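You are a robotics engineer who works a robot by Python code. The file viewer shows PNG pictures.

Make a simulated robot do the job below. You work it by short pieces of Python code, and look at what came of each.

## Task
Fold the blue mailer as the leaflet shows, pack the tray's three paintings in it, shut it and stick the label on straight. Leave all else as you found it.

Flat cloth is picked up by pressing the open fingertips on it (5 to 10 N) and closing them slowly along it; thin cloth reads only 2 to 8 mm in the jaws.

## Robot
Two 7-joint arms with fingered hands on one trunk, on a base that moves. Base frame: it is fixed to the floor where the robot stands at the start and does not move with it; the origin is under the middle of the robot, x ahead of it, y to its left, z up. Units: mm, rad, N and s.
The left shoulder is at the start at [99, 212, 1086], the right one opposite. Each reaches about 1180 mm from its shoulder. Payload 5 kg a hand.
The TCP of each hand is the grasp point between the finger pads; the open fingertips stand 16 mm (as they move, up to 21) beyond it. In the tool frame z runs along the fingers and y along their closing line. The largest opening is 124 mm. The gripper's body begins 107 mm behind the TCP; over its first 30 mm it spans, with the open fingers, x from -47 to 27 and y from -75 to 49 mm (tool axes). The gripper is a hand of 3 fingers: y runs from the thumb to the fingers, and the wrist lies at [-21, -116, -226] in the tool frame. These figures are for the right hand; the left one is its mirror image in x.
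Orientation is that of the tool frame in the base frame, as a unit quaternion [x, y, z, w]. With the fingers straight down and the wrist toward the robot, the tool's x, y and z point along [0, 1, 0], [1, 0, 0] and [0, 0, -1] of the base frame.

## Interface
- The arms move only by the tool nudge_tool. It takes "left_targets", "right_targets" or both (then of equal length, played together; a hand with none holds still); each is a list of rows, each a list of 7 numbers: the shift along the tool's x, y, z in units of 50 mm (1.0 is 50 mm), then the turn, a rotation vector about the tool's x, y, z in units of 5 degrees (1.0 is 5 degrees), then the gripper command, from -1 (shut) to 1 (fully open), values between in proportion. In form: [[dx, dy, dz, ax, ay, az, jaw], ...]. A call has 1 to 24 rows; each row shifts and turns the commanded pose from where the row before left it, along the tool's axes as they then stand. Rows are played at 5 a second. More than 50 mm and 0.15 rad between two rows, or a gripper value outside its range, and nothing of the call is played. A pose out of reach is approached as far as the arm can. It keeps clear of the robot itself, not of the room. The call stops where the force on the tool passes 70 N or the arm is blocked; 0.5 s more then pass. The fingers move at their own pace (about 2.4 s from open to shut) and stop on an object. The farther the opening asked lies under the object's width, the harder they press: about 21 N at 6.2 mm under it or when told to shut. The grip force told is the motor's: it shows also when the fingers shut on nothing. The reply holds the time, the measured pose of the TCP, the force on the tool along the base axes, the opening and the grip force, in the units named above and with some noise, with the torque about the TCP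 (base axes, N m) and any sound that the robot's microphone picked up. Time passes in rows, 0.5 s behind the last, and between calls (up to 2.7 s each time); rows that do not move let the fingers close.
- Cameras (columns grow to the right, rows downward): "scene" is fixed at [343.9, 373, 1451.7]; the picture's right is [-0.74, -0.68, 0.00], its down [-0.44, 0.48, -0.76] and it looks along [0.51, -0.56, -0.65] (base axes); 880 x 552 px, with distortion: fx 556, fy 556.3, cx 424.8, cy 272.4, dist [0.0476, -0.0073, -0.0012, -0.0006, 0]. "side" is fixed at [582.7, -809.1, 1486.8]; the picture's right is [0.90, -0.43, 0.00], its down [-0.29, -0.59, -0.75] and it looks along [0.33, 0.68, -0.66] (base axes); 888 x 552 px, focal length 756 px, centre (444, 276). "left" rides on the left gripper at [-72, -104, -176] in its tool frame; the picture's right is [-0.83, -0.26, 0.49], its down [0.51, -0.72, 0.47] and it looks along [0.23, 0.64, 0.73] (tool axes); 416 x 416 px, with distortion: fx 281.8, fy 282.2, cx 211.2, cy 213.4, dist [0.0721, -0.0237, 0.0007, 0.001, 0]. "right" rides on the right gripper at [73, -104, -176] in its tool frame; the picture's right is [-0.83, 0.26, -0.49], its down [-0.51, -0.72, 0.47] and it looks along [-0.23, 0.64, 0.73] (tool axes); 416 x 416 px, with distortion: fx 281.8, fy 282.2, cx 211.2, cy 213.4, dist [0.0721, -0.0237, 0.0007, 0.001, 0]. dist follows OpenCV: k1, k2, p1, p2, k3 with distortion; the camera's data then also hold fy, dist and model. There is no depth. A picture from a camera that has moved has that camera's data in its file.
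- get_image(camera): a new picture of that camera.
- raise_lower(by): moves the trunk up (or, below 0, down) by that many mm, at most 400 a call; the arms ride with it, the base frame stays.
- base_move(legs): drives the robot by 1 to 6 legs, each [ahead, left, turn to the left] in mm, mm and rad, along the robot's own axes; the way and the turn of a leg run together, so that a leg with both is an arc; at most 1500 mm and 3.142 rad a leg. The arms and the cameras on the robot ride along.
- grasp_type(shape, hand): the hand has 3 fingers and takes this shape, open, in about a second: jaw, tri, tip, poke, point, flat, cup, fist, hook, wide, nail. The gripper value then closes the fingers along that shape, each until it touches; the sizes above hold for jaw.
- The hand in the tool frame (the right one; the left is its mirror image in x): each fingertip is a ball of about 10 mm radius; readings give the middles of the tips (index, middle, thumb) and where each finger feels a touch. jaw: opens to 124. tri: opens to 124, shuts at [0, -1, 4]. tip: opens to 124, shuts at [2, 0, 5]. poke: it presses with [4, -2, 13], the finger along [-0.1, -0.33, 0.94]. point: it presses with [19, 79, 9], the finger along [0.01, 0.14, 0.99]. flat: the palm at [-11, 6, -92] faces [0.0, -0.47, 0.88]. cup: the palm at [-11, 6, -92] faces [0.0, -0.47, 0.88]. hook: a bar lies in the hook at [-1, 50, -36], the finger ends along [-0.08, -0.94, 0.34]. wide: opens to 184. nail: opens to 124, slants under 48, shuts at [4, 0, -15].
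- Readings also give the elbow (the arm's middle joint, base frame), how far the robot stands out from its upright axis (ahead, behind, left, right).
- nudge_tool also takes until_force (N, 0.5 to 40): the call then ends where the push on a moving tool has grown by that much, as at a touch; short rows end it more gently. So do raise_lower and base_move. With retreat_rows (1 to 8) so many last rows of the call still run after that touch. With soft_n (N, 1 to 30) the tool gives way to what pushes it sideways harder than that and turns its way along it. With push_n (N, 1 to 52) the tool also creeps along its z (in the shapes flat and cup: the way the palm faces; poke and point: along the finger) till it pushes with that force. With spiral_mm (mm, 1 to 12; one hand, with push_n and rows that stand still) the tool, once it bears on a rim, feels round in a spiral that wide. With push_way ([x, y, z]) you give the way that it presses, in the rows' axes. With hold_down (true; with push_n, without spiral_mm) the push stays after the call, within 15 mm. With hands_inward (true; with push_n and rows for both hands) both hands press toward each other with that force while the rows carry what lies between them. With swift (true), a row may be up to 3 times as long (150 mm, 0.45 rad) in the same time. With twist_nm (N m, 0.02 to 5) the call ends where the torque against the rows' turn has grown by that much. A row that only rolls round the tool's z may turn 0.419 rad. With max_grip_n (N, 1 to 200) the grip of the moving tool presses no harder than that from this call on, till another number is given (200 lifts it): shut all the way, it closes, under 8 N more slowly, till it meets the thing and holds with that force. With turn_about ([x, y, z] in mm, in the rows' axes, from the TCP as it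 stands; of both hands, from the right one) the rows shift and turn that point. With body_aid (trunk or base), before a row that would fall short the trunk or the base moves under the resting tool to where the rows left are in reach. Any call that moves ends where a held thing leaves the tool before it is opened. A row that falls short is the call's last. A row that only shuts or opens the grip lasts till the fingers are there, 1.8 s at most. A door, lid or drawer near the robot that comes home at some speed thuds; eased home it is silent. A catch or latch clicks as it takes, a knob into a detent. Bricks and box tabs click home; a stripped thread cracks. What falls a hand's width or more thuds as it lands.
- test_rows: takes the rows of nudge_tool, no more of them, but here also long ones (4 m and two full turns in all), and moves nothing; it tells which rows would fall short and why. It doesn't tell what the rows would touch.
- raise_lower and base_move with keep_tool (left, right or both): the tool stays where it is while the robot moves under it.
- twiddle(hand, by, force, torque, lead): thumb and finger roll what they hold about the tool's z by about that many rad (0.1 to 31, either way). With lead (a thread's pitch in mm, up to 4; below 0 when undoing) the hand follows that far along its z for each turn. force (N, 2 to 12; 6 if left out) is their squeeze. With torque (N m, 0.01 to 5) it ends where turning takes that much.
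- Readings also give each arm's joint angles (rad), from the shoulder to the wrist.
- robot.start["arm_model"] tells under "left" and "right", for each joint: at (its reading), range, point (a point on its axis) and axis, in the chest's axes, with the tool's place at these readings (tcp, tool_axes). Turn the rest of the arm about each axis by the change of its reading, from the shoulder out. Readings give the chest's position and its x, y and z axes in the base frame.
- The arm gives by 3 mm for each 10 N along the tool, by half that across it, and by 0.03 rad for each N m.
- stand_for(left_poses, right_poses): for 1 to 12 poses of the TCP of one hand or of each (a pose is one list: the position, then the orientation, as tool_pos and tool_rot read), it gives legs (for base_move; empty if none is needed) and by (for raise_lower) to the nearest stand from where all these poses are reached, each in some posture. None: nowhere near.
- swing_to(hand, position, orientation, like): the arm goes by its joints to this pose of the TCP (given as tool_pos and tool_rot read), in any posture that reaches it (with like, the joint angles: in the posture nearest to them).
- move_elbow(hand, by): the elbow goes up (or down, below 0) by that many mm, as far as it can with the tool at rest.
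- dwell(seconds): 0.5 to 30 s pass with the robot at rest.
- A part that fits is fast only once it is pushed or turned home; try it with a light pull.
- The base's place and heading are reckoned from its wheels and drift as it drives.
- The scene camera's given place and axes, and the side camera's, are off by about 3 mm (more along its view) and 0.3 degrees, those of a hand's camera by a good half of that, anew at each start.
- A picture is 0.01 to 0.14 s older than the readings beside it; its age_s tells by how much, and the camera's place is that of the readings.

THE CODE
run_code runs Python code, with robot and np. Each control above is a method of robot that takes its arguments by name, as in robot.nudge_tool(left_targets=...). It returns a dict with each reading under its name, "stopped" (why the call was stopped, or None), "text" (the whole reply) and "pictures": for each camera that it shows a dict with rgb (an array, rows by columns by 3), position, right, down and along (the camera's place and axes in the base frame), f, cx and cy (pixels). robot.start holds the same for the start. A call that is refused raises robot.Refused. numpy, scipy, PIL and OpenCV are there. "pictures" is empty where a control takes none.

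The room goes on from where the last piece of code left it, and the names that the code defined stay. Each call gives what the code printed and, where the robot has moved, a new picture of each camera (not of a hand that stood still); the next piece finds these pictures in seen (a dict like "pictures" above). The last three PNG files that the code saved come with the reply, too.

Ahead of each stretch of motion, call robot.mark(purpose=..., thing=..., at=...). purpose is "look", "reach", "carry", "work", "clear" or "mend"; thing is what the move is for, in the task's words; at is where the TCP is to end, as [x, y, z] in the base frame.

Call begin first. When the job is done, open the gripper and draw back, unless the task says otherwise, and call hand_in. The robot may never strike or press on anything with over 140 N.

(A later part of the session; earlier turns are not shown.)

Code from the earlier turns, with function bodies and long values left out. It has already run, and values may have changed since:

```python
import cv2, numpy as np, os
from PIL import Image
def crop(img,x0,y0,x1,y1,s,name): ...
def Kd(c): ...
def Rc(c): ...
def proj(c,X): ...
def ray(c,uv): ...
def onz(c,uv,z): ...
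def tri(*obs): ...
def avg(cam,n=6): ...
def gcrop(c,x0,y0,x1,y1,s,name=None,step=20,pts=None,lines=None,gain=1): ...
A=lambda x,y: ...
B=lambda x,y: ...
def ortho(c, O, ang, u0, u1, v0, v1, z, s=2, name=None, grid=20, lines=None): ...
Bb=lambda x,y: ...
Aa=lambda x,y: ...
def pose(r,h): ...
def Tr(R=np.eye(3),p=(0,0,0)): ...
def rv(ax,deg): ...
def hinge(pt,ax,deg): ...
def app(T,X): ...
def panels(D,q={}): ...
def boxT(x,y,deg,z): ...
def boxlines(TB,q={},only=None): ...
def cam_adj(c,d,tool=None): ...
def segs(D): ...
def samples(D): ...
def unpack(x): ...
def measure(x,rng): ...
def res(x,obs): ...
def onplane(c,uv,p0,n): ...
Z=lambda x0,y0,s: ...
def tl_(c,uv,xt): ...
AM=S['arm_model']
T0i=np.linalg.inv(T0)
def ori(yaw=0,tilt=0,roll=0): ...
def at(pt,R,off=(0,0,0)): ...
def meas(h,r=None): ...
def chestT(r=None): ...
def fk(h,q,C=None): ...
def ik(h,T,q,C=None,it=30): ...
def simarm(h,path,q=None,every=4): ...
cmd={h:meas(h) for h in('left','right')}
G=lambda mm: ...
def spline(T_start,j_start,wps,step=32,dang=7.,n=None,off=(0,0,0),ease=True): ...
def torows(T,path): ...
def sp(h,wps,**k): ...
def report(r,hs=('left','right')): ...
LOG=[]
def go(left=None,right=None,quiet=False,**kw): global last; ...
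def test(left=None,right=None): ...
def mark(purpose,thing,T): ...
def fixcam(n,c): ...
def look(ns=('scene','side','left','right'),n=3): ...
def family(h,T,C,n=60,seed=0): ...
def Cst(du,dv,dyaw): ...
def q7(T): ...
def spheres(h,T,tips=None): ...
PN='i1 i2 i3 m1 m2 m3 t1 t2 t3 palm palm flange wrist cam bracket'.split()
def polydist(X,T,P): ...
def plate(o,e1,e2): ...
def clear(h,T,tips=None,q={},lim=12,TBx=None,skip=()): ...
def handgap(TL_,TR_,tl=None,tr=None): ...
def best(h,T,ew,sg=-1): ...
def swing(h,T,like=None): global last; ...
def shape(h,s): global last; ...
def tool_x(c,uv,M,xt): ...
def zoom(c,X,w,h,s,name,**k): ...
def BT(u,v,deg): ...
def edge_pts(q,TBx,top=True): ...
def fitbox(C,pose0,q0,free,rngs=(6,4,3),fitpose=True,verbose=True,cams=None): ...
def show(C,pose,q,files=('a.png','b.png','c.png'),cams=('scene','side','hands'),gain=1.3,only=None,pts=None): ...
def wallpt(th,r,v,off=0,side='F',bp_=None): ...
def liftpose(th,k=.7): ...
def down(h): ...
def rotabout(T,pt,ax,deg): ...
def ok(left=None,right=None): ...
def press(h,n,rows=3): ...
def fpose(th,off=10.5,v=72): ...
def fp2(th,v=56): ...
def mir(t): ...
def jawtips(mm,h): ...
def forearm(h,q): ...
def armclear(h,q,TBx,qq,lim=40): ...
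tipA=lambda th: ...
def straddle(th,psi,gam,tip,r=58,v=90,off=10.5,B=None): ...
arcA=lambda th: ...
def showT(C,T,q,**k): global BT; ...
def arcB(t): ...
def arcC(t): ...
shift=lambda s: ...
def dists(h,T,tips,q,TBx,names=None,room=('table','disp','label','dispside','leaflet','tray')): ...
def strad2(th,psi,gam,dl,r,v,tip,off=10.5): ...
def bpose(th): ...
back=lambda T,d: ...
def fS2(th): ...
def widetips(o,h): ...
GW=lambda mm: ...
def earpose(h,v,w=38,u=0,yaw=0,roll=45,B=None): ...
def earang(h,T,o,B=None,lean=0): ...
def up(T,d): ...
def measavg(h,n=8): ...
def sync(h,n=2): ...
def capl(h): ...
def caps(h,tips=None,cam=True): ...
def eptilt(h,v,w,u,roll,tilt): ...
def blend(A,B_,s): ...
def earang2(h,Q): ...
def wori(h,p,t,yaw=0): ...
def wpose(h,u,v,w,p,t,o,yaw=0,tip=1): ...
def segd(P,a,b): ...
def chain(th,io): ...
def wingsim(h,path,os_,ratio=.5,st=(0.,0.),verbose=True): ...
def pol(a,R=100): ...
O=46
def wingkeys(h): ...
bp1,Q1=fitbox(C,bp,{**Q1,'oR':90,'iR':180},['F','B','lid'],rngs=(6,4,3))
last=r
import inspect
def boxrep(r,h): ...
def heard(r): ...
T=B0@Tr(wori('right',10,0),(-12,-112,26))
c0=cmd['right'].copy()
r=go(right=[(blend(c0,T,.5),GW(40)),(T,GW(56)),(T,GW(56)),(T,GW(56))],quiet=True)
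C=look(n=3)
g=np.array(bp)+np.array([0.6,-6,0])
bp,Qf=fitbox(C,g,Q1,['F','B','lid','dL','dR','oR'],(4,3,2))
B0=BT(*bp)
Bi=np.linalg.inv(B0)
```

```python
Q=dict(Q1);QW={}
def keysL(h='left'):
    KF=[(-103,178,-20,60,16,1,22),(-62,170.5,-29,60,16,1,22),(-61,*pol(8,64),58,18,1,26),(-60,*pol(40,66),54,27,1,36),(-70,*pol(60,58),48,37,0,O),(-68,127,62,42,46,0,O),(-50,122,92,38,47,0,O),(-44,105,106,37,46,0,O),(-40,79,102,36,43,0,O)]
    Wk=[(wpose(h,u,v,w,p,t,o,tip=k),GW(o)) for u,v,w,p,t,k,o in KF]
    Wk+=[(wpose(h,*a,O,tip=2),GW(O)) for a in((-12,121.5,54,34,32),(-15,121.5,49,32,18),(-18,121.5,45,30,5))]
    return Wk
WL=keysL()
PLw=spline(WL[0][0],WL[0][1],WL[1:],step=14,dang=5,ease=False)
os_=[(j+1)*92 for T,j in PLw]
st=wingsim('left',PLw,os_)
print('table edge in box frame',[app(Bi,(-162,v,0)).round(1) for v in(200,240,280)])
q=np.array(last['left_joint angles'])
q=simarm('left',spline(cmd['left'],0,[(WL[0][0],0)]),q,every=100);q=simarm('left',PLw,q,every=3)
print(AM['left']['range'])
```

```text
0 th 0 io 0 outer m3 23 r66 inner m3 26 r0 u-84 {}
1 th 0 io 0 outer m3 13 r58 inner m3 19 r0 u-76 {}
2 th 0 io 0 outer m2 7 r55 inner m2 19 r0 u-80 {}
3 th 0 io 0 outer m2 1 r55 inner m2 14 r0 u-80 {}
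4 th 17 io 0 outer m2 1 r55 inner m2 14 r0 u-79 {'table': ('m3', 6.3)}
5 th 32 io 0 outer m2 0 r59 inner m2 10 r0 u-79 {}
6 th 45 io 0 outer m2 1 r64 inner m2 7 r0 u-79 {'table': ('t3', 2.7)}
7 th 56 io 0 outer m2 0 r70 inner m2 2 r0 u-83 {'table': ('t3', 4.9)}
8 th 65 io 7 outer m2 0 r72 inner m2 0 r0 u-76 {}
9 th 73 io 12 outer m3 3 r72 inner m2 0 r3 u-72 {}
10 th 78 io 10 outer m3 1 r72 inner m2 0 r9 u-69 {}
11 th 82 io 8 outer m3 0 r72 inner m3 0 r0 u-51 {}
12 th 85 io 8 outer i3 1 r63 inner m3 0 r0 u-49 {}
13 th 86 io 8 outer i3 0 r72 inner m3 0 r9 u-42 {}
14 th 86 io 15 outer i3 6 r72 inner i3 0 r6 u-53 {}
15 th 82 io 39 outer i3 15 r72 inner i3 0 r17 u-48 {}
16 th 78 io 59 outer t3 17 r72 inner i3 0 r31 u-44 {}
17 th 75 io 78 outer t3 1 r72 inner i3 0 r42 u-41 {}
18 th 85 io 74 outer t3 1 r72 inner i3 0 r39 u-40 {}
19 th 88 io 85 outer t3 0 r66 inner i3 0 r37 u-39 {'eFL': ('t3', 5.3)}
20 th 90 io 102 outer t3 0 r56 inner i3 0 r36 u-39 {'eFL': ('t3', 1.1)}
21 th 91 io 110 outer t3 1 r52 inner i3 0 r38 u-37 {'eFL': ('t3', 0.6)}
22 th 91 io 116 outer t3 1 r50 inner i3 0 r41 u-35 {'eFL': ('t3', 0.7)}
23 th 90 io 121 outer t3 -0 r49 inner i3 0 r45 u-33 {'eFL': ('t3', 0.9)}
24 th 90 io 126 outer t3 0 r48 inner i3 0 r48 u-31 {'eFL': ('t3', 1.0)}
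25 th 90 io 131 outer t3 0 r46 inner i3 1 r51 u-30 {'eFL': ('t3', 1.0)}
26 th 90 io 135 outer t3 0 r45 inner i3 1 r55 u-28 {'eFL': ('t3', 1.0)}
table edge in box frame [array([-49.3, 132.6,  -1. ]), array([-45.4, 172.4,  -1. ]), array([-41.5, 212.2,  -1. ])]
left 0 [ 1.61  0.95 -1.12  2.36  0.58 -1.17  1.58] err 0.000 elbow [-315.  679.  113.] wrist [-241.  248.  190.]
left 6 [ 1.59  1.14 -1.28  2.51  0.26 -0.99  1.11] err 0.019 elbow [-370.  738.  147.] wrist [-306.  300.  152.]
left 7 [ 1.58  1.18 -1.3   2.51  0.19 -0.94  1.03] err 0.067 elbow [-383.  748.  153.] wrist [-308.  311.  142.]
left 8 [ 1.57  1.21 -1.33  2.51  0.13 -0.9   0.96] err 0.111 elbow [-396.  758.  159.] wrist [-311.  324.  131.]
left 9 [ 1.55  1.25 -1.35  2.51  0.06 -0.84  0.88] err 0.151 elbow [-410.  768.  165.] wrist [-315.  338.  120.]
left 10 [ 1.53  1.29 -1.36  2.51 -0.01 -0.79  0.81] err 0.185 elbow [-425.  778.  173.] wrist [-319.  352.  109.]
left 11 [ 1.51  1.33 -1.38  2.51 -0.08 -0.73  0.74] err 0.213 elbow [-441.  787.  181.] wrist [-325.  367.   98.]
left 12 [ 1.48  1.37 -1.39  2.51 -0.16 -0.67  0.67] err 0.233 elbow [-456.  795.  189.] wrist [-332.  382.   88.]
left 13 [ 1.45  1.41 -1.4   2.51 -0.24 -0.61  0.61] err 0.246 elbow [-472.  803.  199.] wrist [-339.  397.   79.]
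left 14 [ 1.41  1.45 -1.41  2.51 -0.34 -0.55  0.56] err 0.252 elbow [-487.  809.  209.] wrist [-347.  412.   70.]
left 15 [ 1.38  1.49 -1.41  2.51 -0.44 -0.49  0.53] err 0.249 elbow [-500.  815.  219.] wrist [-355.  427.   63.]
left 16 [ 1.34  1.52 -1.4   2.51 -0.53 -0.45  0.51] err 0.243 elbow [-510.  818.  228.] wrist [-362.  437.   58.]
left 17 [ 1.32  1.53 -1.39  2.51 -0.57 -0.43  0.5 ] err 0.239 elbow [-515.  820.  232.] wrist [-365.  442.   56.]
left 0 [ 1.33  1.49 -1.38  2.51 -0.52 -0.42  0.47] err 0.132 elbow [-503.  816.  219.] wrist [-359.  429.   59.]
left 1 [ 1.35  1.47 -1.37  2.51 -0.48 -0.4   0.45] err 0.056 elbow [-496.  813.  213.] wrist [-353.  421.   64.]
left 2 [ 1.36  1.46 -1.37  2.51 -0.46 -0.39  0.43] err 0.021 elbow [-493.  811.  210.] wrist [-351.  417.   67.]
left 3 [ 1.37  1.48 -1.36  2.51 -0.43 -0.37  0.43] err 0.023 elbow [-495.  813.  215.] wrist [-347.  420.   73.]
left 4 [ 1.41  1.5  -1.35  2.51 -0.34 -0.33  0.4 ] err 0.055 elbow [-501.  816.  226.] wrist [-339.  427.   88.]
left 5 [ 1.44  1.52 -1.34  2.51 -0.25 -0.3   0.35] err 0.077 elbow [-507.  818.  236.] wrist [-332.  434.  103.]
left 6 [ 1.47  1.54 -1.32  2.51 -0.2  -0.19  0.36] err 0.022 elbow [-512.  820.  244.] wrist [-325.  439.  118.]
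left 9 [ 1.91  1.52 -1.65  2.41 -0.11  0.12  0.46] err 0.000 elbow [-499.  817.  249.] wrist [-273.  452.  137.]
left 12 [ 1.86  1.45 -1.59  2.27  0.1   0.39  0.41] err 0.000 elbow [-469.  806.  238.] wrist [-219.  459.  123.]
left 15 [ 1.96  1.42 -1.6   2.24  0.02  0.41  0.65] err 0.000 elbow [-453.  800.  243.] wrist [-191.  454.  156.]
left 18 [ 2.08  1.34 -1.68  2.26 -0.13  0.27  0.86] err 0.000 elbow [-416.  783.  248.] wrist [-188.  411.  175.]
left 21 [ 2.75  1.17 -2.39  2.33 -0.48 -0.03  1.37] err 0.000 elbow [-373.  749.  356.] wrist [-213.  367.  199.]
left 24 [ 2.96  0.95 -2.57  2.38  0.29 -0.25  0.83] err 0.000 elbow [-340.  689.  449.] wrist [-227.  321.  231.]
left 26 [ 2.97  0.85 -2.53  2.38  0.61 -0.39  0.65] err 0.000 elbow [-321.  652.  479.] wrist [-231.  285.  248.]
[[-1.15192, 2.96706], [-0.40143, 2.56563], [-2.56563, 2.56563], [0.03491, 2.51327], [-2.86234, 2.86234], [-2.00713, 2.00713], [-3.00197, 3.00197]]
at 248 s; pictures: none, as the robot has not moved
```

```python
for h in('left','right'):
    for dz in(15,50,90,130):
        print(h,dz,clear(h,up(meas(h),(0,0,dz)),last[h+'_fingertips'],Q1,TBx=B0,lim=10))
mark('clear','mailer',up(meas('left'),(0,0,120)))
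r=robot.raise_lower(by=120);last=r;LOG.append(r)
sync('left',1);sync('right',1);report(r);print(r['chest position'],r['trunk travel left (down, up)'],r['robot x, y, heading'])
```

```text
left 15 {'F': ('t1', 4.2), 'B': ('m1', 9.0), 'lid': ('m1', 8.6)}
left 50 {'lid': ('m1', 9.9)}
left 90 {}
left 130 {}
right 15 {}
right 50 {}
right 90 {}
right 130 {}
t 249.7 stopped: None []
  left tcp [-110.8  103.6  130.1] off [0. 0. 0.] 0.0deg F [ 0.2 -0.  -0.6] open 62.4 0.0 elbow [-374.  601.   79.] q [1.1, 0.684, -0.62, 2.307, 0.567, -1.386, 1.253]
     tips [[-71.2, 90.8, 134.1], [-67.9, 110.8, 122.5], [-152.0, 106.0, 123.1]] {}
  right tcp [-99.2 -36.  144.9] off [0. 0. 0.] 0.0deg F [ 1.  -0.5  0.1] open 57.2 0.0 elbow [-435. -383.  189.] q [1.515, 0.667, -0.792, 1.812, 1.616, -1.504, -0.944]
     tips [[-110.3, 0.9, 138.8], [-87.2, 3.7, 143.0], [-95.1, -75.2, 142.4]] {}
[61.9, 0.4, 1212.6] [-397.0, 166.0] [3.1, -0.1, -0.001]
at 250 s; pictures: scene, right, left, side
```

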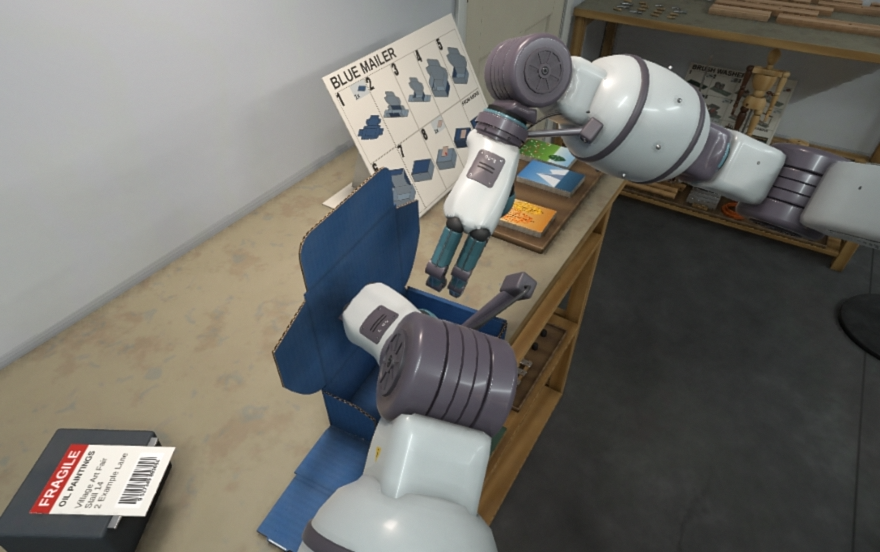

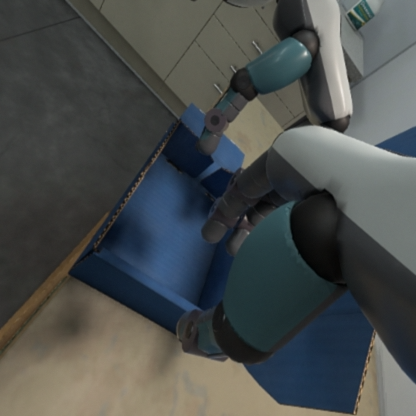

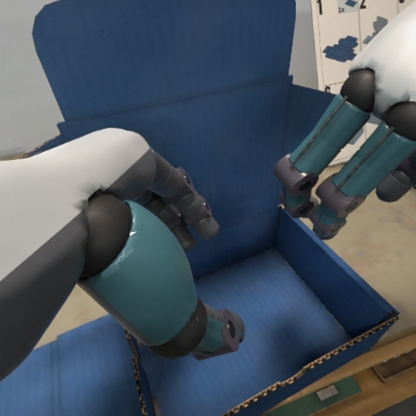

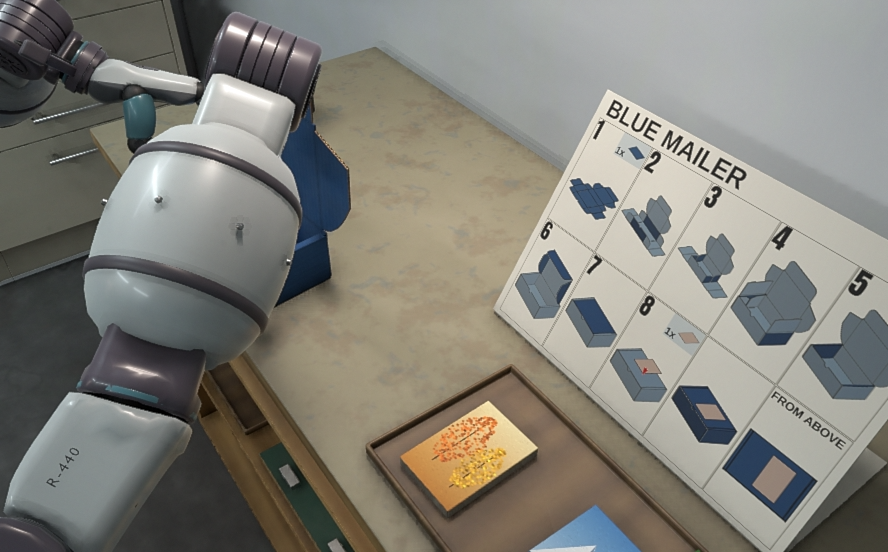

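```python
C=look(n=3)
bp,Qf=fitbox(C,bp,Q1,['F','B','lid','eFL','eBL'],(3,2));B0=BT(*bp);Bi=np.linalg.inv(B0)
print('shoulders',[fk(h,np.array(last[h+'_joint angles']))[1][1].round() for h in('left','right')])
def pinpose(h,u,v,yaw,roll,o=62,dz=0.):
    tp=np.array(widetips(o,h))
    def f(t):
        R=ori(yaw,t,roll);z=(R@tp.T)[2];return (z[1]-z[2]+1.4)
    from scipy.optimize import brentq
    t=brentq(f,-20,20);R=ori(yaw,t,roll);z=(R@tp.T)[2]
    return B0@Tr(R,(u,v,15.8-z[2]+dz)),t
for yaw,roll,u,v in((0,28,-6,-24),(10,28,-6,-24),(10,22,-6,-28),(20,22,-6,-28),(0,20,-6,-28)):
    T,t=pinpose('right',u,v,yaw,roll);tp=widetips(62,'right')
    q=np.array(last['right_joint angles'])
    for Tp,j in spline(cmd['right'],0,[(T,0)]): q,e,pts=ik('right',Tp,q)
    print(yaw,roll,round(t,1),[app(Bi@T,x).round().tolist() for x in tp],clear('right',T,tp,Q1,TBx=B0,lim=15),q.round(2),round(e,3),pts[3].round())
    print('   sweep',min((clear('right',T,tp,{**Q1,'oL':th,'iL':io},TBx=B0,lim=99).get('iL',(0,99))[1],th,io) for th in(80,90) for io in(60,90,120)),min((handgap(Tl,T,widetips(O,'left'),tp)[::-1]) for Tl,j in PLw[::2]))
```

```text
pose [-99.97  72.61   5.47] {'F': (86.2, 71), 'B': (86.6, 21), 'lid': (1.3, 5), 'eFL': (88.6, 1), 'eBL': (89.2, 18)} n 403 med 0.22
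shoulders [array([-652.,  361.,  383.]), array([-725.,  -56.,  383.])]
0 28 6.2 [[35.0, -16.0, 27.0], [35.0, -38.0, 14.0], [-46.0, -21.0, 16.0]] {'floor': ('t3', 2.8), 'F': ('t1', -6.9), 'B': ('m1', 11.8), 'lid': ('m1', 13.8), 'oR': ('palm', 15.0), 'sR': ('palm', 11.5), 'iR': ('palm', 11.5), 'table': ('t3', 4.8)} [ 1.02  0.61 -0.67  2.09  0.7  -1.14  0.85] 0.0 [-551. -344.   40.]
   sweep (49.4, 90, 120) (60, 't1', 'm1')
10 28 6.2 [[33.0, -9.0, 27.0], [37.0, -31.0, 14.0], [-46.0, -28.0, 16.0]] {'floor': ('t3', 2.8), 'F': ('t1', -1.3), 'B': ('m1', 6.0), 'lid': ('m1', 8.3), 'sR': ('palm', 14.2), 'iR': ('palm', 14.2), 'table': ('t3', 4.8)} [ 1.08  0.64 -0.71  2.02  0.91 -1.07  0.65] 0.0 [-539. -361.   61.]
   sweep (42.6, 90, 120) (60, 'i3', 'm3')
10 22 4.9 [[33.0, -12.0, 24.0], [37.0, -35.0, 14.0], [-46.0, -33.0, 16.0]] {'floor': ('t3', 2.8), 'F': ('t1', 0.1), 'B': ('m1', 5.7), 'lid': ('m1', 7.2), 'table': ('t3', 4.8)} [ 1.12  0.63 -0.74  2.03  0.85 -1.15  0.65] 0.0 [-525. -359.   68.]
   sweep (46.4, 90, 120) (64, 'i3', 'm3')
20 22 4.9 [[30.0, -6.0, 24.0], [38.0, -27.0, 14.0], [-45.0, -40.0, 16.0]] {'floor': ('t3', 2.8), 'F': ('t1', 6.3), 'B': ('m1', 2.8), 'lid': ('m1', 4.5), 'sR': ('t1', 11.6), 'iR': ('t1', 11.6), 'table': ('t3', 4.8)} [ 1.17  0.65 -0.77  1.97  1.04 -1.11  0.44] 0.0 [-514. -367.   83.]
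   sweep (40.1, 90, 120) (57, 'i3', 'm3')
0 20 4.4 [[35.0, -19.0, 23.0], [35.0, -42.0, 14.0], [-47.0, -26.0, 16.0]] {'floor': ('t3', 2.8), 'F': ('t1', -3.5), 'B': ('m1', 10.3), 'lid': ('m1', 11.5), 'table': ('t3', 4.8)} [ 1.09  0.59 -0.73  2.09  0.64 -1.26  0.84] 0.0 [-527. -342.   51.]
   sweep (53.2, 90, 120) (55, 't1', 'm1')
at 250 s; pictures: none, as the robot has not moved
```

```python
res=[]
for o in(46,54,62):
  for yaw in(10,18,26):
    for roll in(15,24):
      for u in(-12,-8,-4,0):
        T,t=pinpose('right',u,-26,yaw,roll,o);tp=widetips(o,'right')
        c=clear('right',T,tp,Q1,TBx=B0,lim=30,skip=('floor','table'))
        res.append((min(v[1] for v in c.values()),o,yaw,roll,u,{k:v for k,v in c.items() if v[1]<13}))
res.sort(key=lambda a:-a[0])
for a in res[:6]: print(a)
for o in(54,62): print([a for a in res if a[1]==o][0])
```

```text
(9.1, 46, 26, 15, -8, {'F': ('t1', 9.1), 'B': ('m1', 10.4), 'lid': ('m1', 11.6)})
(7.8, 54, 26, 15, -8, {'F': ('t1', 8.6), 'B': ('m1', 7.8), 'lid': ('m1', 9.0)})
(7.7, 46, 26, 24, -8, {'F': ('t1', 9.3), 'B': ('m1', 8.9), 'lid': ('m1', 10.8), 'eFR': ('t1', 11.2), 'sR': ('t1', 7.7), 'iR': ('t1', 7.7)})
(6.9, 46, 18, 15, -4, {'F': ('t1', 8.2), 'B': ('m1', 6.9), 'lid': ('m1', 8.3)})
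(6.5, 46, 18, 24, -4, {'F': ('t1', 7.3), 'B': ('m1', 6.5), 'lid': ('m1', 8.6)})
(6.4, 46, 26, 15, -4, {'F': ('t1', 12.9), 'B': ('m1', 6.4), 'lid': ('m1', 7.8)})
(7.8, 54, 26, 15, -8, {'F': ('t1', 8.6), 'B': ('m1', 7.8), 'lid': ('m1', 9.0)})
(5.5, 62, 26, 15, -8, {'F': ('t1', 8.3), 'B': ('m1', 5.5), 'lid': ('m1', 6.5)})
at 250 s; pictures: none, as the robot has not moved
```

```python
OP=54
Tpin,t=pinpose('right',-7,-28,24,18,OP);tpP=widetips(OP,'right')
zax=Tpin[:3,2]
Tp1=up(Tpin,(0,0,4));Tp2=up(Tpin,B0[:3,:3]@np.array([-3,-6,85.]))
PR=sp('right',[(Tp2,GW(OP)),(Tp1,None)])
def keysL(h='left'):
    KF=[(-103,178,-20,62,16,1,22),(-62,170.5,-29,62,15,1,22),(-61,*pol(8,64),61,16,1,24),(-60,*pol(40,66),57,23,1,28),(-70,*pol(60,60),49,36,0,40),(-68,127,62,42,46,0,O),(-50,122,92,38,47,0,O),(-44,105,106,37,46,0,O),(-40,79,102,36,43,0,O)]
    Wk=[(wpose(h,u,v,w,p,t,o,tip=k),GW(o)) for u,v,w,p,t,k,o in KF]
    Wk+=[(wpose(h,*a,O,tip=2),GW(O)) for a in((-12,121.5,54,34,32),(-15,121.5,49,32,18),(-18,121.5,45,29,6))]
    Wk+=[(wpose(h,-15,121,32,20,1,35,tip=2),GW(35)),(wpose(h,-12,120.5,20,10,0,27,tip=2),GW(27))]
    return Wk
WL=keysL()
mid1=blend(cmd['left'],WL[0][0],.42);mid1[:3,3]=app(B0,(-85,125,122))
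mid2=blend(cmd['left'],WL[0][0],.8);mid2[:3,3]=app(B0,(-122,185,45))
PL=sp('left',[(mid1,GW(45)),(mid2,GW(26)),WL[0],WL[1]])
n=max(len(PL),len(PR));print(len(PL),len(PR))
PL=sp('left',[(mid1,GW(45)),(mid2,GW(26)),WL[0],WL[1]],n=n);PR=sp('right',[(Tp2,GW(OP)),(Tp1,None)],n=n)
for i,((A,ja),(Bq,jb)) in enumerate(zip(PL,PR)):
    tl=widetips((ja+1)*92,'left');tr=widetips((jb+1)*92,'right')
    print(i,clear('left',A,tl,Q1,TBx=B0,lim=12),clear('right',Bq,tr,Q1,TBx=B0,lim=9),handgap(A,Bq,tl,tr))
qL=simarm('left',PL,every=5);simarm('right',PR,every=6)
PLw=spline(WL[1][0],WL[1][1],WL[2:],step=14,dang=5,ease=False)
st=wingsim('left',PLw,[(j+1)*92 for T,j in PLw]);simarm('left',PLw,qL,every=4)
print(min(handgap(T,Tpin,widetips((j+1)*92,'left'),tpP)[::-1] for T,j in PLw))
print(ok(PL,PR))
```

```text
20 15
0 {} {} ('i2', 'm2', 60)
1 {} {} ('i2', 'm1', 59)
2 {} {} ('i2', 'm1', 64)
3 {} {} ('i2', 'i1', 71)
4 {} {} ('i2', 'i1', 79)
5 {} {} ('i2', 'i1', 90)
6 {} {} ('i1', 'i1', 104)
7 {} {} ('m1', 'i1', 116)
8 {} {} ('m1', 'i1', 131)
9 {} {} ('m2', 'i2', 147)
10 {} {} ('m2', 'i3', 160)
11 {} {} ('m2', 'i3', 173)
12 {} {} ('m2', 'i3', 185)
13 {} {} ('m2', 'i3', 196)
14 {} {} ('m1', 't3', 200)
15 {} {} ('m1', 't3', 207)
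16 {} {} ('m1', 't3', 212)
17 {} {'lid': ('m1', 8.9)} ('m2', 't3', 208)
18 {'oL': ('m2', 11.8)} {'B': ('m1', 8.4), 'lid': ('m1', 7.4)} ('m1', 't3', 190)
19 {'oL': ('m2', 5.7)} {'floor': ('t3', 6.8), 'B': ('m1', 6.6), 'lid': ('m1', 6.9), 'table': ('t3', 8.8)} ('m2', 'i3', 180)
left 0 [ 1.09  0.71 -0.63  2.33  0.56 -1.37  1.22] err 0.000 elbow [-377.  614.   82.] wrist [-245.  251.  300.]
left 5 [ 1.01  0.98 -0.7   2.51  0.41 -1.15  0.9 ] err 0.063 elbow [-430.  713.  145.] wrist [-318.  306.  277.]
left 6 [ 1.    1.05 -0.72  2.51  0.36 -1.09  0.84] err 0.132 elbow [-442.  732.  164.] wrist [-320.  319.  266.]
left 7 [ 0.99  1.11 -0.76  2.51  0.31 -1.02  0.79] err 0.194 elbow [-454.  751.  186.] wrist [-323.  333.  255.]
left 8 [ 0.97  1.18 -0.79  2.51  0.23 -0.94  0.75] err 0.247 elbow [-467.  767.  208.] wrist [-328.  348.  241.]
left 9 [ 0.95  1.24 -0.83  2.51  0.13 -0.87  0.72] err 0.284 elbow [-482.  782.  229.] wrist [-336.  363.  223.]
left 10 [ 0.91  1.29 -0.88  2.51  0.01 -0.79  0.7 ] err 0.300 elbow [-495.  793.  246.] wrist [-347.  377.  204.]
left 11 [ 0.87  1.33 -0.92  2.51 -0.12 -0.72  0.67] err 0.288 elbow [-506.  800.  259.] wrist [-360.  389.  185.]
left 12 [ 0.84  1.36 -0.95  2.51 -0.26 -0.66  0.65] err 0.247 elbow [-514.  805.  266.] wrist [-374.  397.  167.]
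left 13 [ 0.8   1.37 -0.98  2.51 -0.39 -0.6   0.63] err 0.181 elbow [-520.  808.  269.] wrist [-387.  402.  152.]
left 14 [ 0.76  1.37 -1.    2.51 -0.52 -0.54  0.61] err 0.082 elbow [-525.  809.  267.] wrist [-400.  404.  138.]
left 15 [ 0.72  1.36 -1.01  2.49 -0.68 -0.48  0.6 ] err 0.000 elbow [-530.  808.  259.] wrist [-407.  407.  116.]
left 19 [ 0.76  1.28 -1.03  2.32 -0.77 -0.35  0.5 ] err 0.000 elbow [-518.  793.  224.] wrist [-358.  412.   65.]
right 0 [ 1.51  0.67 -0.79  1.82  1.61 -1.49 -0.9 ] err 0.000 elbow [-437. -387.  188.] wrist [-109. -151.  370.]
right 6 [ 1.45  0.67 -0.78  1.9   1.47 -1.33 -0.36] err 0.000 elbow [-450. -386.  167.] wrist [-136. -132.  350.]
right 12 [ 1.36  0.67 -0.77  1.98  1.24 -1.25  0.2 ] err 0.000 elbow [-469. -383.  142.] wrist [-167. -112.  321.]
right 18 [ 1.24  0.66 -0.81  1.97  1.06 -1.15  0.38] err 0.000 elbow [-499. -372.  101.] wrist [-177.  -98.  234.]
right 19 [ 1.22  0.66 -0.81  1.96  1.05 -1.13  0.37] err 0.000 elbow [-501. -371.   97.] wrist [-177.  -97.  225.]
0 th 7 io 0 outer m2 1 r55 inner m2 15 r0 u-80 {}
1 th 21 io 0 outer m2 1 r56 inner m2 14 r0 u-80 {'table': ('m3', 5.0)}
2 th 33 io 0 outer m2 0 r59 inner m2 11 r0 u-79 {'table': ('t3', 6.8)}
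3 th 46 io 0 outer m2 0 r63 inner m2 7 r0 u-79 {'table': ('t3', 4.8)}
4 th 57 io 0 outer m2 0 r68 inner m2 4 r0 u-78 {}
5 th 65 io 0 outer m2 0 r72 inner m2 0 r0 u-77 {}
6 th 71 io 16 outer m2 2 r72 inner m2 -0 r0 u-74 {}
7 th 75 io 14 outer m3 2 r72 inner m2 0 r7 u-71 {}
8 th 78 io 13 outer m3 1 r72 inner m2 0 r11 u-69 {}
9 th 82 io 10 outer m3 1 r72 inner m3 0 r0 u-51 {}
10 th 85 io 10 outer i3 2 r63 inner m3 0 r0 u-49 {}
11 th 86 io 10 outer i3 0 r72 inner m3 1 r8 u-42 {}
12 th 86 io 15 outer i3 6 r72 inner i3 -0 r6 u-53 {}
13 th 82 io 39 outer i3 15 r72 inner i3 0 r17 u-48 {}
14 th 79 io 57 outer t3 18 r72 inner i3 0 r30 u-44 {}
15 th 75 io 78 outer t3 1 r72 inner i3 0 r42 u-41 {}
16 th 85 io 74 outer t3 1 r72 inner i3 0 r39 u-40 {}
17 th 88 io 86 outer t3 0 r66 inner i3 1 r37 u-39 {'eFL': ('t3', 5.1)}
18 th 90 io 102 outer t3 0 r56 inner i3 0 r36 u-39 {'eFL': ('t3', 1.0)}
19 th 91 io 110 outer t3 1 r52 inner i3 -0 r38 u-37 {'eFL': ('t3', 0.6)}
20 th 91 io 116 outer t3 1 r50 inner i3 0 r41 u-35 {'eFL': ('t3', 0.7)}
21 th 90 io 121 outer t3 -0 r49 inner i3 0 r45 u-33 {'eFL': ('t3', 0.9)}
22 th 90 io 126 outer t3 -0 r48 inner i3 0 r48 u-31 {'eFL': ('t3', 0.9)}
23 th 91 io 130 outer t3 1 r46 inner i3 0 r50 u-30 {'eFL': ('t3', 0.8)}
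24 th 91 io 135 outer t3 0 r44 inner i3 0 r53 u-28 {'eFL': ('t3', 0.6)}
25 th 91 io 144 outer t3 0 r38 inner i3 -0 r54 u-26 {'eFL': ('t3', 0.3)}
26 th 91 io 153 outer t3 0 r31 inner i3 0 r56 u-23 {'eFL': ('t3', 0.4)}
27 th 91 io 159 outer t3 -0 r25 inner i3 1 r58 u-22 {'eFL': ('t3', 0.3)}
28 th 91 io 163 outer t3 -1 r20 inner i3 -0 r61 u-21 {'floor': ('i3', 5.5), 'eFL': ('t3', -0.1)}
left 0 [ 0.78  1.3  -1.04  2.34 -0.73 -0.34  0.5 ] err 0.000 elbow [-517.  797.  236.] wrist [-357.  415.   79.]
left 4 [ 0.88  1.37 -1.    2.37 -0.6  -0.17  0.54] err 0.000 elbow [-512.  806.  274.] wrist [-328.  429.  131.]
left 8 [ 0.71  1.28 -0.66  2.21 -0.54  0.29  0.7 ] err 0.000 elbow [-518.  796.  231.] wrist [-253.  453.  138.]
left 12 [ 0.81  1.2  -0.66  2.1  -0.46  0.51  0.83] err 0.000 elbow [-496.  779.  207.] wrist [-197.  458.  144.]
left 16 [ 1.08  1.18 -0.89  2.12 -0.66  0.37  1.12] err 0.000 elbow [-451.  764.  218.] wrist [-187.  411.  175.]
left 20 [ 2.53  0.97 -2.56  2.24 -1.04 -0.28  1.87] err 0.000 elbow [-318.  691.  478.] wrist [-218.  352.  211.]
left 24 [ 2.62  0.78 -2.57  2.27  0.11 -0.39  1.03] err 0.000 elbow [-280.  623.  533.] wrist [-224.  288.  249.]
left 28 [ 2.61  0.71 -2.57  2.09  1.36 -0.18  0.05] err 0.000 elbow [-265.  594.  543.] wrist [-151.  282.  250.]
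(41, 'i2', 'm1')
left hand would fall short: row 6, 7, 8, 9, 10, 11, 12, 13, 14, 15, 16, 17 (row 6: joint 4 at its end (1 is at the shoulder); short by 14.0 mm and 0.105 rad; another posture of the arm reaches the last pose; with body_aid the robot looks for a place from which the rows are in reach)
False
at 250 s; pictures: scene, side
```

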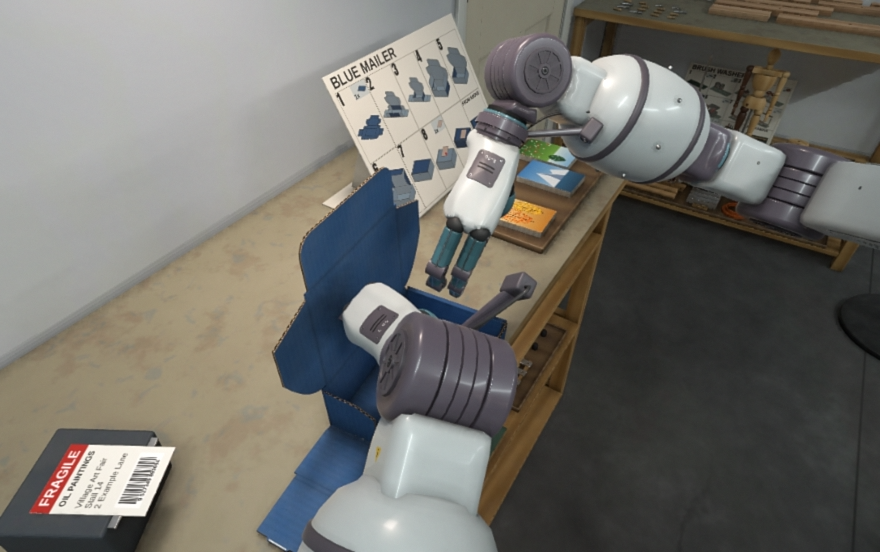

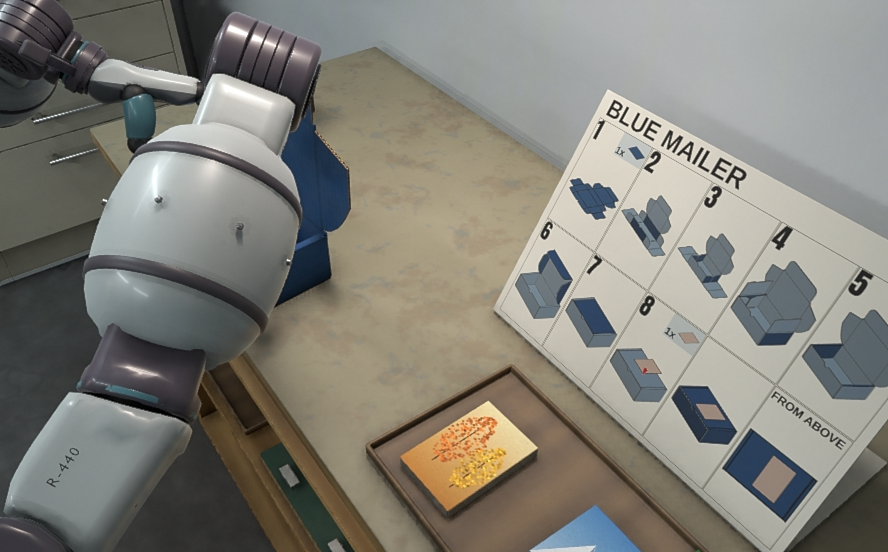

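```python
m2=wpose('left',-104,186,22,44,15,26,tip=1)
m1=blend(cmd['left'],wpose('left',-30,170,100,15,12,30),.6);m1[:3,3]=app(B0,(-30,150,112))
WL[0]=(wpose('left',-97,178,-22,59,15,22,tip=1),GW(22))
wps=[(m1,GW(45)),(m2,GW(26)),WL[0],WL[1]]
PL=sp('left',wps);n=len(PL);PR=sp('right',[(Tp2,GW(OP)),(Tp1,None)],n=n);print(n)
for i,((A,ja),(Bq,jb)) in enumerate(zip(PL,PR)):
    tl=widetips((ja+1)*92,'left');tr=widetips((jb+1)*92,'right')
    print(i,clear('left',A,tl,Q1,TBx=B0,lim=14),handgap(A,Bq,tl,tr))
qL=simarm('left',PL,every=3)
print(ok(PL,PR))
```

```text
21
0 {'lid': ('m1', 11.0)} ('i3', 'm2', 63)
1 {'lid': ('m1', 12.8)} ('i2', 'm1', 68)
2 {} ('i2', 'm1', 74)
3 {} ('i2', 'm1', 81)
4 {} ('i1', 'm1', 89)
5 {} ('i1', 'i1', 96)
6 {} ('i1', 'i1', 101)
7 {} ('i1', 'i1', 108)
8 {} ('m1', 'i1', 115)
9 {} ('m1', 'i2', 125)
10 {} ('m1', 'i2', 138)
11 {} ('m1', 'i2', 154)
12 {} ('m1', 'i3', 169)
13 {} ('m1', 'i3', 186)
14 {} ('m1', 'i3', 202)
15 {} ('m1', 't3', 211)
16 {} ('m1', 't3', 214)
17 {} ('m1', 't3', 212)
18 {} ('m1', 't3', 204)
19 {'oL': ('m2', 11.4)} ('m1', 't3', 189)
20 {'oL': ('m2', 5.7), 'sL': ('m2', 13.9)} ('m2', 'i3', 180)
left 0 [ 1.1   0.72 -0.61  2.31  0.6  -1.34  1.2 ] err 0.000 elbow [-377.  617.   85.] wrist [-234.  258.  300.]
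left 3 [ 1.07  0.92 -0.59  2.31  0.81 -1.09  0.84] err 0.000 elbow [-408.  693.  138.] wrist [-226.  322.  296.]
left 6 [ 1.06  1.09 -0.62  2.31  1.04 -0.88  0.42] err 0.000 elbow [-436.  745.  193.] wrist [-222.  370.  292.]
left 9 [ 1.01  1.22 -0.64  2.36  1.08 -0.72  0.09] err 0.000 elbow [-467.  778.  234.] wrist [-249.  395.  279.]
left 12 [ 0.82  1.37 -0.66  2.47  0.79 -0.5  -0.03] err 0.000 elbow [-512.  808.  278.] wrist [-313.  414.  235.]
left 15 [ 0.58  1.41 -0.66  2.49  0.3  -0.34 -0.05] err 0.000 elbow [-539.  817.  288.] wrist [-361.  428.  174.]
left 18 [ 0.28  1.18 -0.52  2.39 -0.27 -0.27 -0.06] err 0.000 elbow [-594.  793.  184.] wrist [-388.  416.   78.]
left 20 [ 0.38  1.15 -0.57  2.32 -0.26 -0.24 -0.1 ] err 0.000 elbow [-580.  782.  165.] wrist [-358.  412.   65.]
True
at 250 s; pictures: scene, side
```

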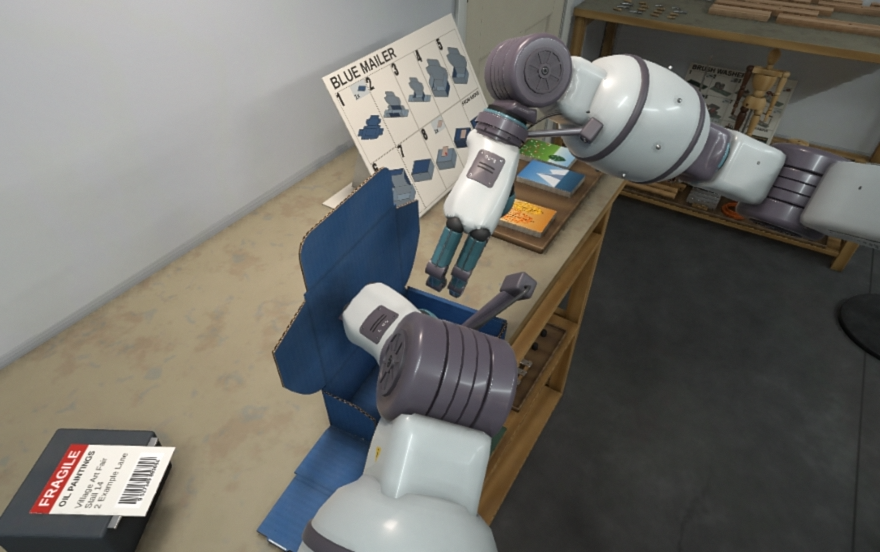

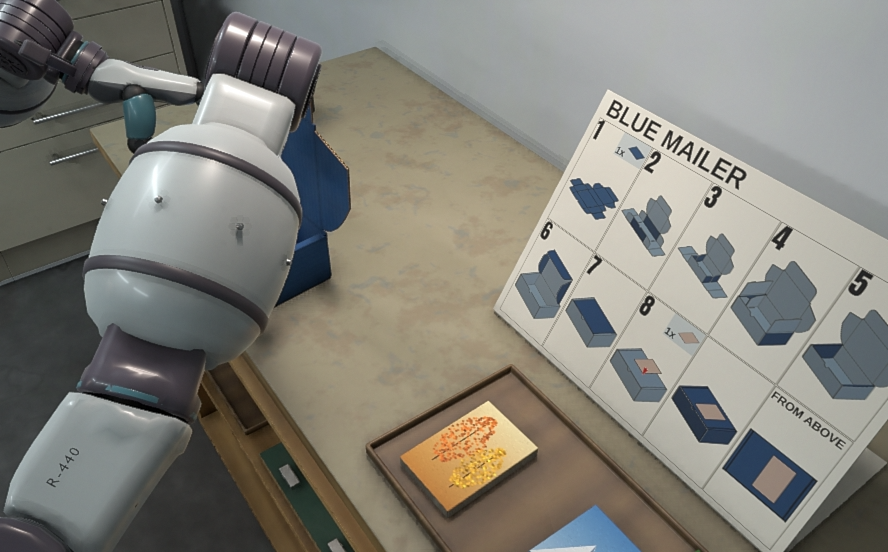

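```python
mark('reach','mailer left wing',WL[1][0])
r=go(left=PL,right=PR)
mark('work','mailer floor (hold down)',Tpin)
r=press('right',25,rows=4)
boxrep(r,'right');boxrep(r,'left')
C=look(n=3)
bp2,Qf=fitbox(C,bp,Q1,['F','B','lid','eFL','eBL'],(3,2))
Image.fromarray(np.hstack([gcrop(C[h],0,0,416,416,2,None,gain=1.3,lines=boxlines(BT(*bp2),Qf,None)) for h in('left','right')])).save('a.png')
```

```text
t 255.0 stopped: None ["left joints allow a turn about the tool's z of: [3.142, -1.396]", "right joints allow a turn about the tool's z of: [2.443, -3.316]"]
  left tcp [-187.3  256.7  -43.2] off [-0.4 -0.5 -0.8] 0.1deg F [ 0.   0.6 -0.8] open 20.7 0.0 elbow [-584.  780.  159.] q [0.353, 1.129, -0.543, 2.316, -0.208, -0.237, -0.166]
     tips [[-189.3, 235.0, -50.1], [-178.0, 235.4, -28.5], [-180.5, 278.1, -47.1]] {"left joints allow a turn about the tool's z of": [3.142, -1.396]}
  right tcp [-106.4   43.6   29.6] off [-2.2 -0.5  3.2] 0.2deg F [-0.6  0.4  0.1] open 55.1 0.0 elbow [-504. -369.   94.] q [1.222, 0.653, -0.801, 1.97, 1.052, -1.148, 0.379]
     tips [[-78.2, 68.5, 30.1], [-67.1, 49.4, 22.1], [-139.6, 26.8, 23.2]] {"right joints allow a turn about the tool's z of": [2.443, -3.316]}
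t 256.3 stopped: None ["right joints allow a turn about the tool's z of: [2.443, -3.316]"]
  right tcp [-106.6   42.9   22.2] off [0. 0. 0.] 0.0deg F [ 0.8 -2.2 24.6] open 54.8 0.1 elbow [-501. -370.   91.] q [1.216, 0.649, -0.806, 1.958, 1.049, -1.143, 0.367]
     tips [[-78.5, 68.0, 22.5], [-66.9, 49.6, 14.9], [-140.9, 26.6, 16.2]] {'right_mean force': [0.63, -1.27, 13.39], 'right_still pressing with': 25, 'right_touch': [None, [-20.9, 35.2, 16.2], [-7.0, -40.7, 14.5]], "right joints allow a turn about the tool's z of": [2.443, -3.316]}
256.3 right None open 54.8 0.1 F [ 0.6 -2.2 24.6] Tq [-0.36  0.36  0.14] tcp [ -9.5 -28.9  21.2]
   tips [[21.0, -6.7, 21.5], [30.7, -26.1, 13.9], [-45.1, -41.9, 15.2]] touch [None, [30.0, -28.5, 1.7], [-45.1, -46.3, 2.6]]
256.3 left None open 20.7 0.1 F [ 0.6 -0.2  0. ] Tq [ 0.03 -0.02  0.  ] tcp [-71.8 191.1 -42.7]
   tips [[-75.8, 169.7, -49.6], [-64.6, 169.0, -28.0], [-63.0, 211.7, -46.6]] touch []
pose [-100.42   72.96    5.51] {'F': (86.2, 117), 'B': (86.2, 19), 'lid': (1.8, 6), 'eFL': (89.5, 11), 'eBL': (89.1, 27)} n 493 med 0.21
at 256 s; pictures: scene, right, left, side, a.png
```

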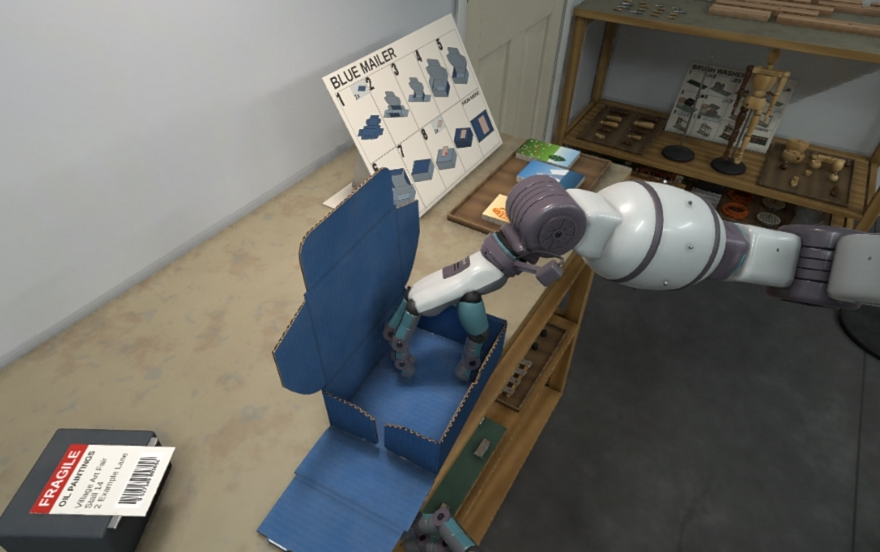

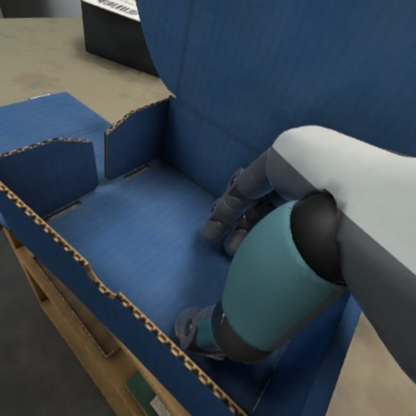

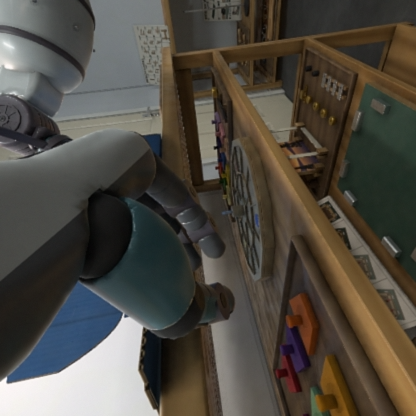

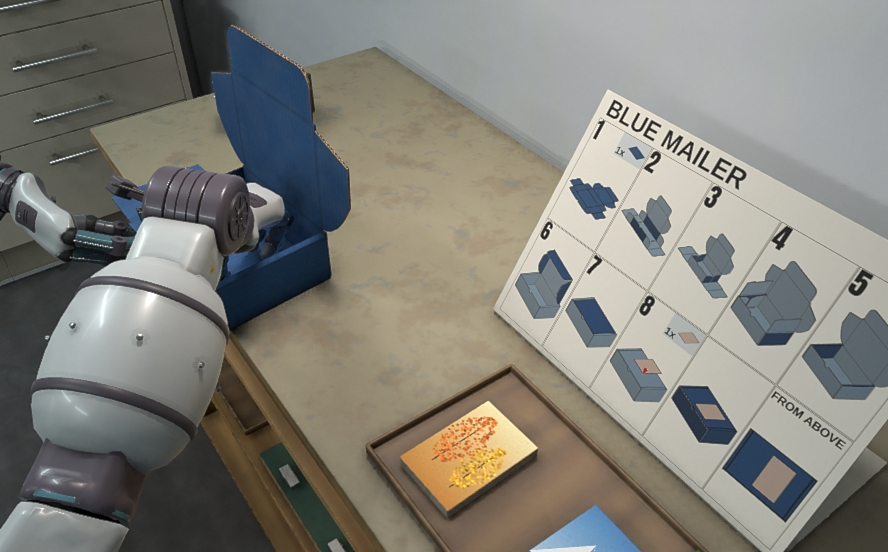

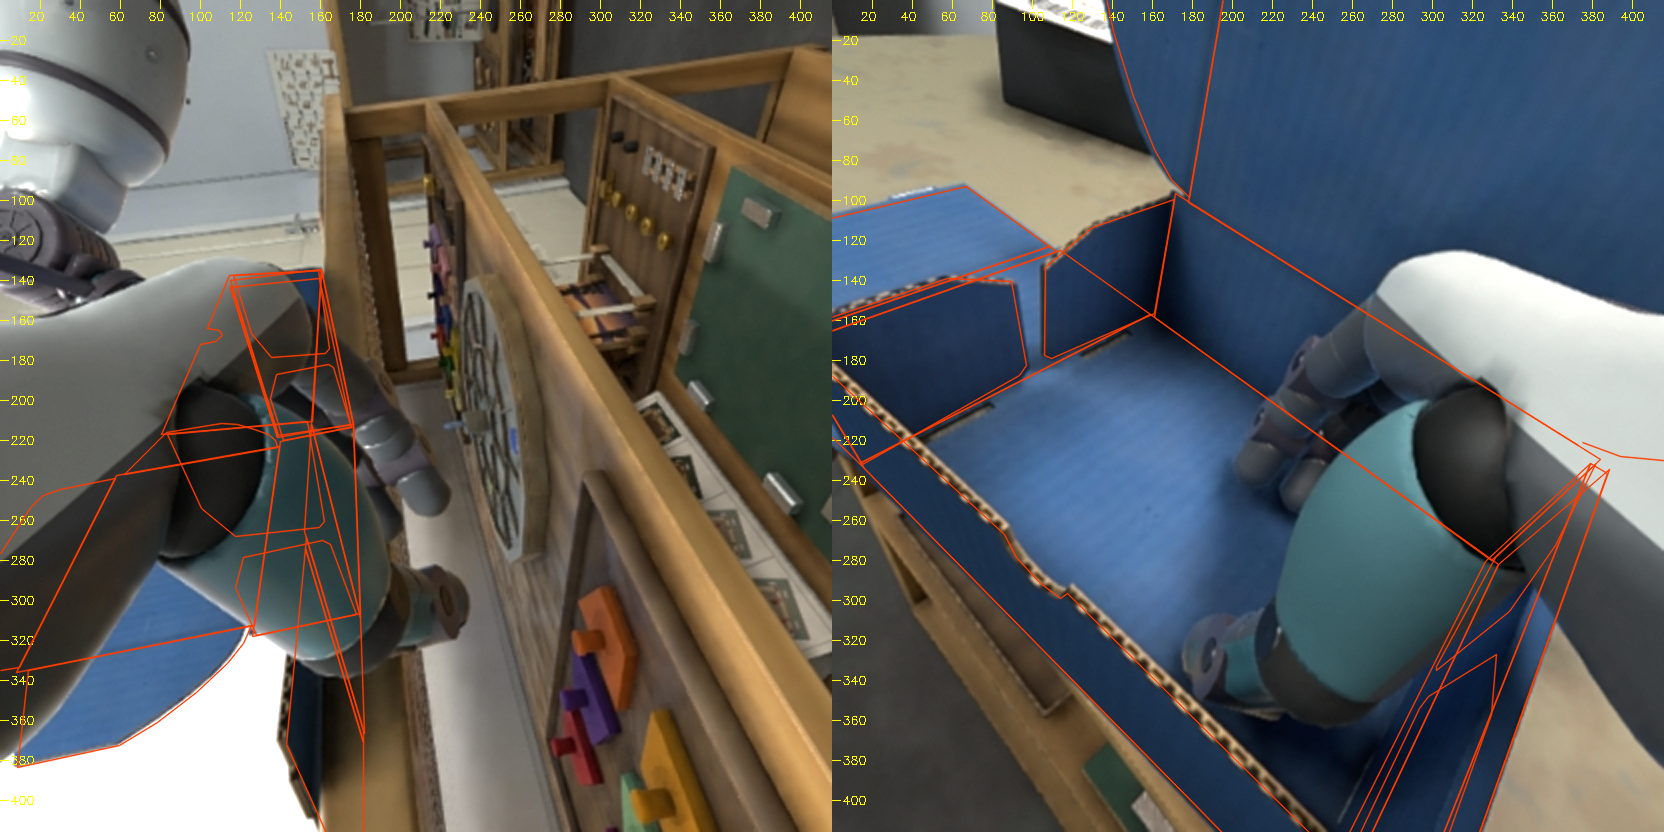

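```python
bp=bp2;B0=BT(*bp);Bi=np.linalg.inv(B0);WL=keysL()
P=sp('left',WL[2:6],step=15,dang=5.5)
print(len(P),ok(left=P))
mark('work','mailer left side wall',WL[5][0])
r=go(left=P,quiet=True);boxrep(r,'left');boxrep(r,'right');heard(r);print(r['left_joint angles'],app(T0i,r['left_elbow']).round())
C=look(n=3)
bp2,Qf=fitbox(C,bp,{**Q1,'oL':78,'iL':10},['F','B','oL','iL'],(6,4,2))
show(C,bp2,Qf,files=('a.png','b.png'),cams=('scene','hands'))
```

```text
12 True
260.1 left None open 46.1 0.0 F [-0.5  1.4  0.4] Tq [-0.08  0.   -0.1 ] tcp [-48.2 153.   52.5]
   tips [[-67.1, 126.9, 62.2], [-49.7, 126.4, 78.0], [-30.2, 174.4, 32.8]] touch [None, [-64.1, 113.4, 93.1], None]
260.1 right None open 54.0 0.1 F [-0.3 -0.4 25.5] Tq [-0.39  0.47 -0.01] tcp [ -8.7 -26.9  21.3]
   tips [[21.9, -4.9, 21.6], [31.0, -24.4, 14.4], [-43.5, -40.5, 15.5]] touch [None, [29.5, -27.2, 1.7], [-44.6, -44.9, 1.8]]
EXTRA ["left joints allow a turn about the tool's z of: [3.142, -1.571]"]
[1.168, 1.314, -1.166, 2.114, 0.007, 0.447, 0.29] [-473.  791.  267.]
pose [-100.38   72.91    5.52] {'F': (86.5, 148), 'B': (86.2, 14), 'oL': (84.9, 69), 'iL': (6.7, 34)} n 538 med 0.23
at 260 s; pictures: scene, left, side, a.png, b.png
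```

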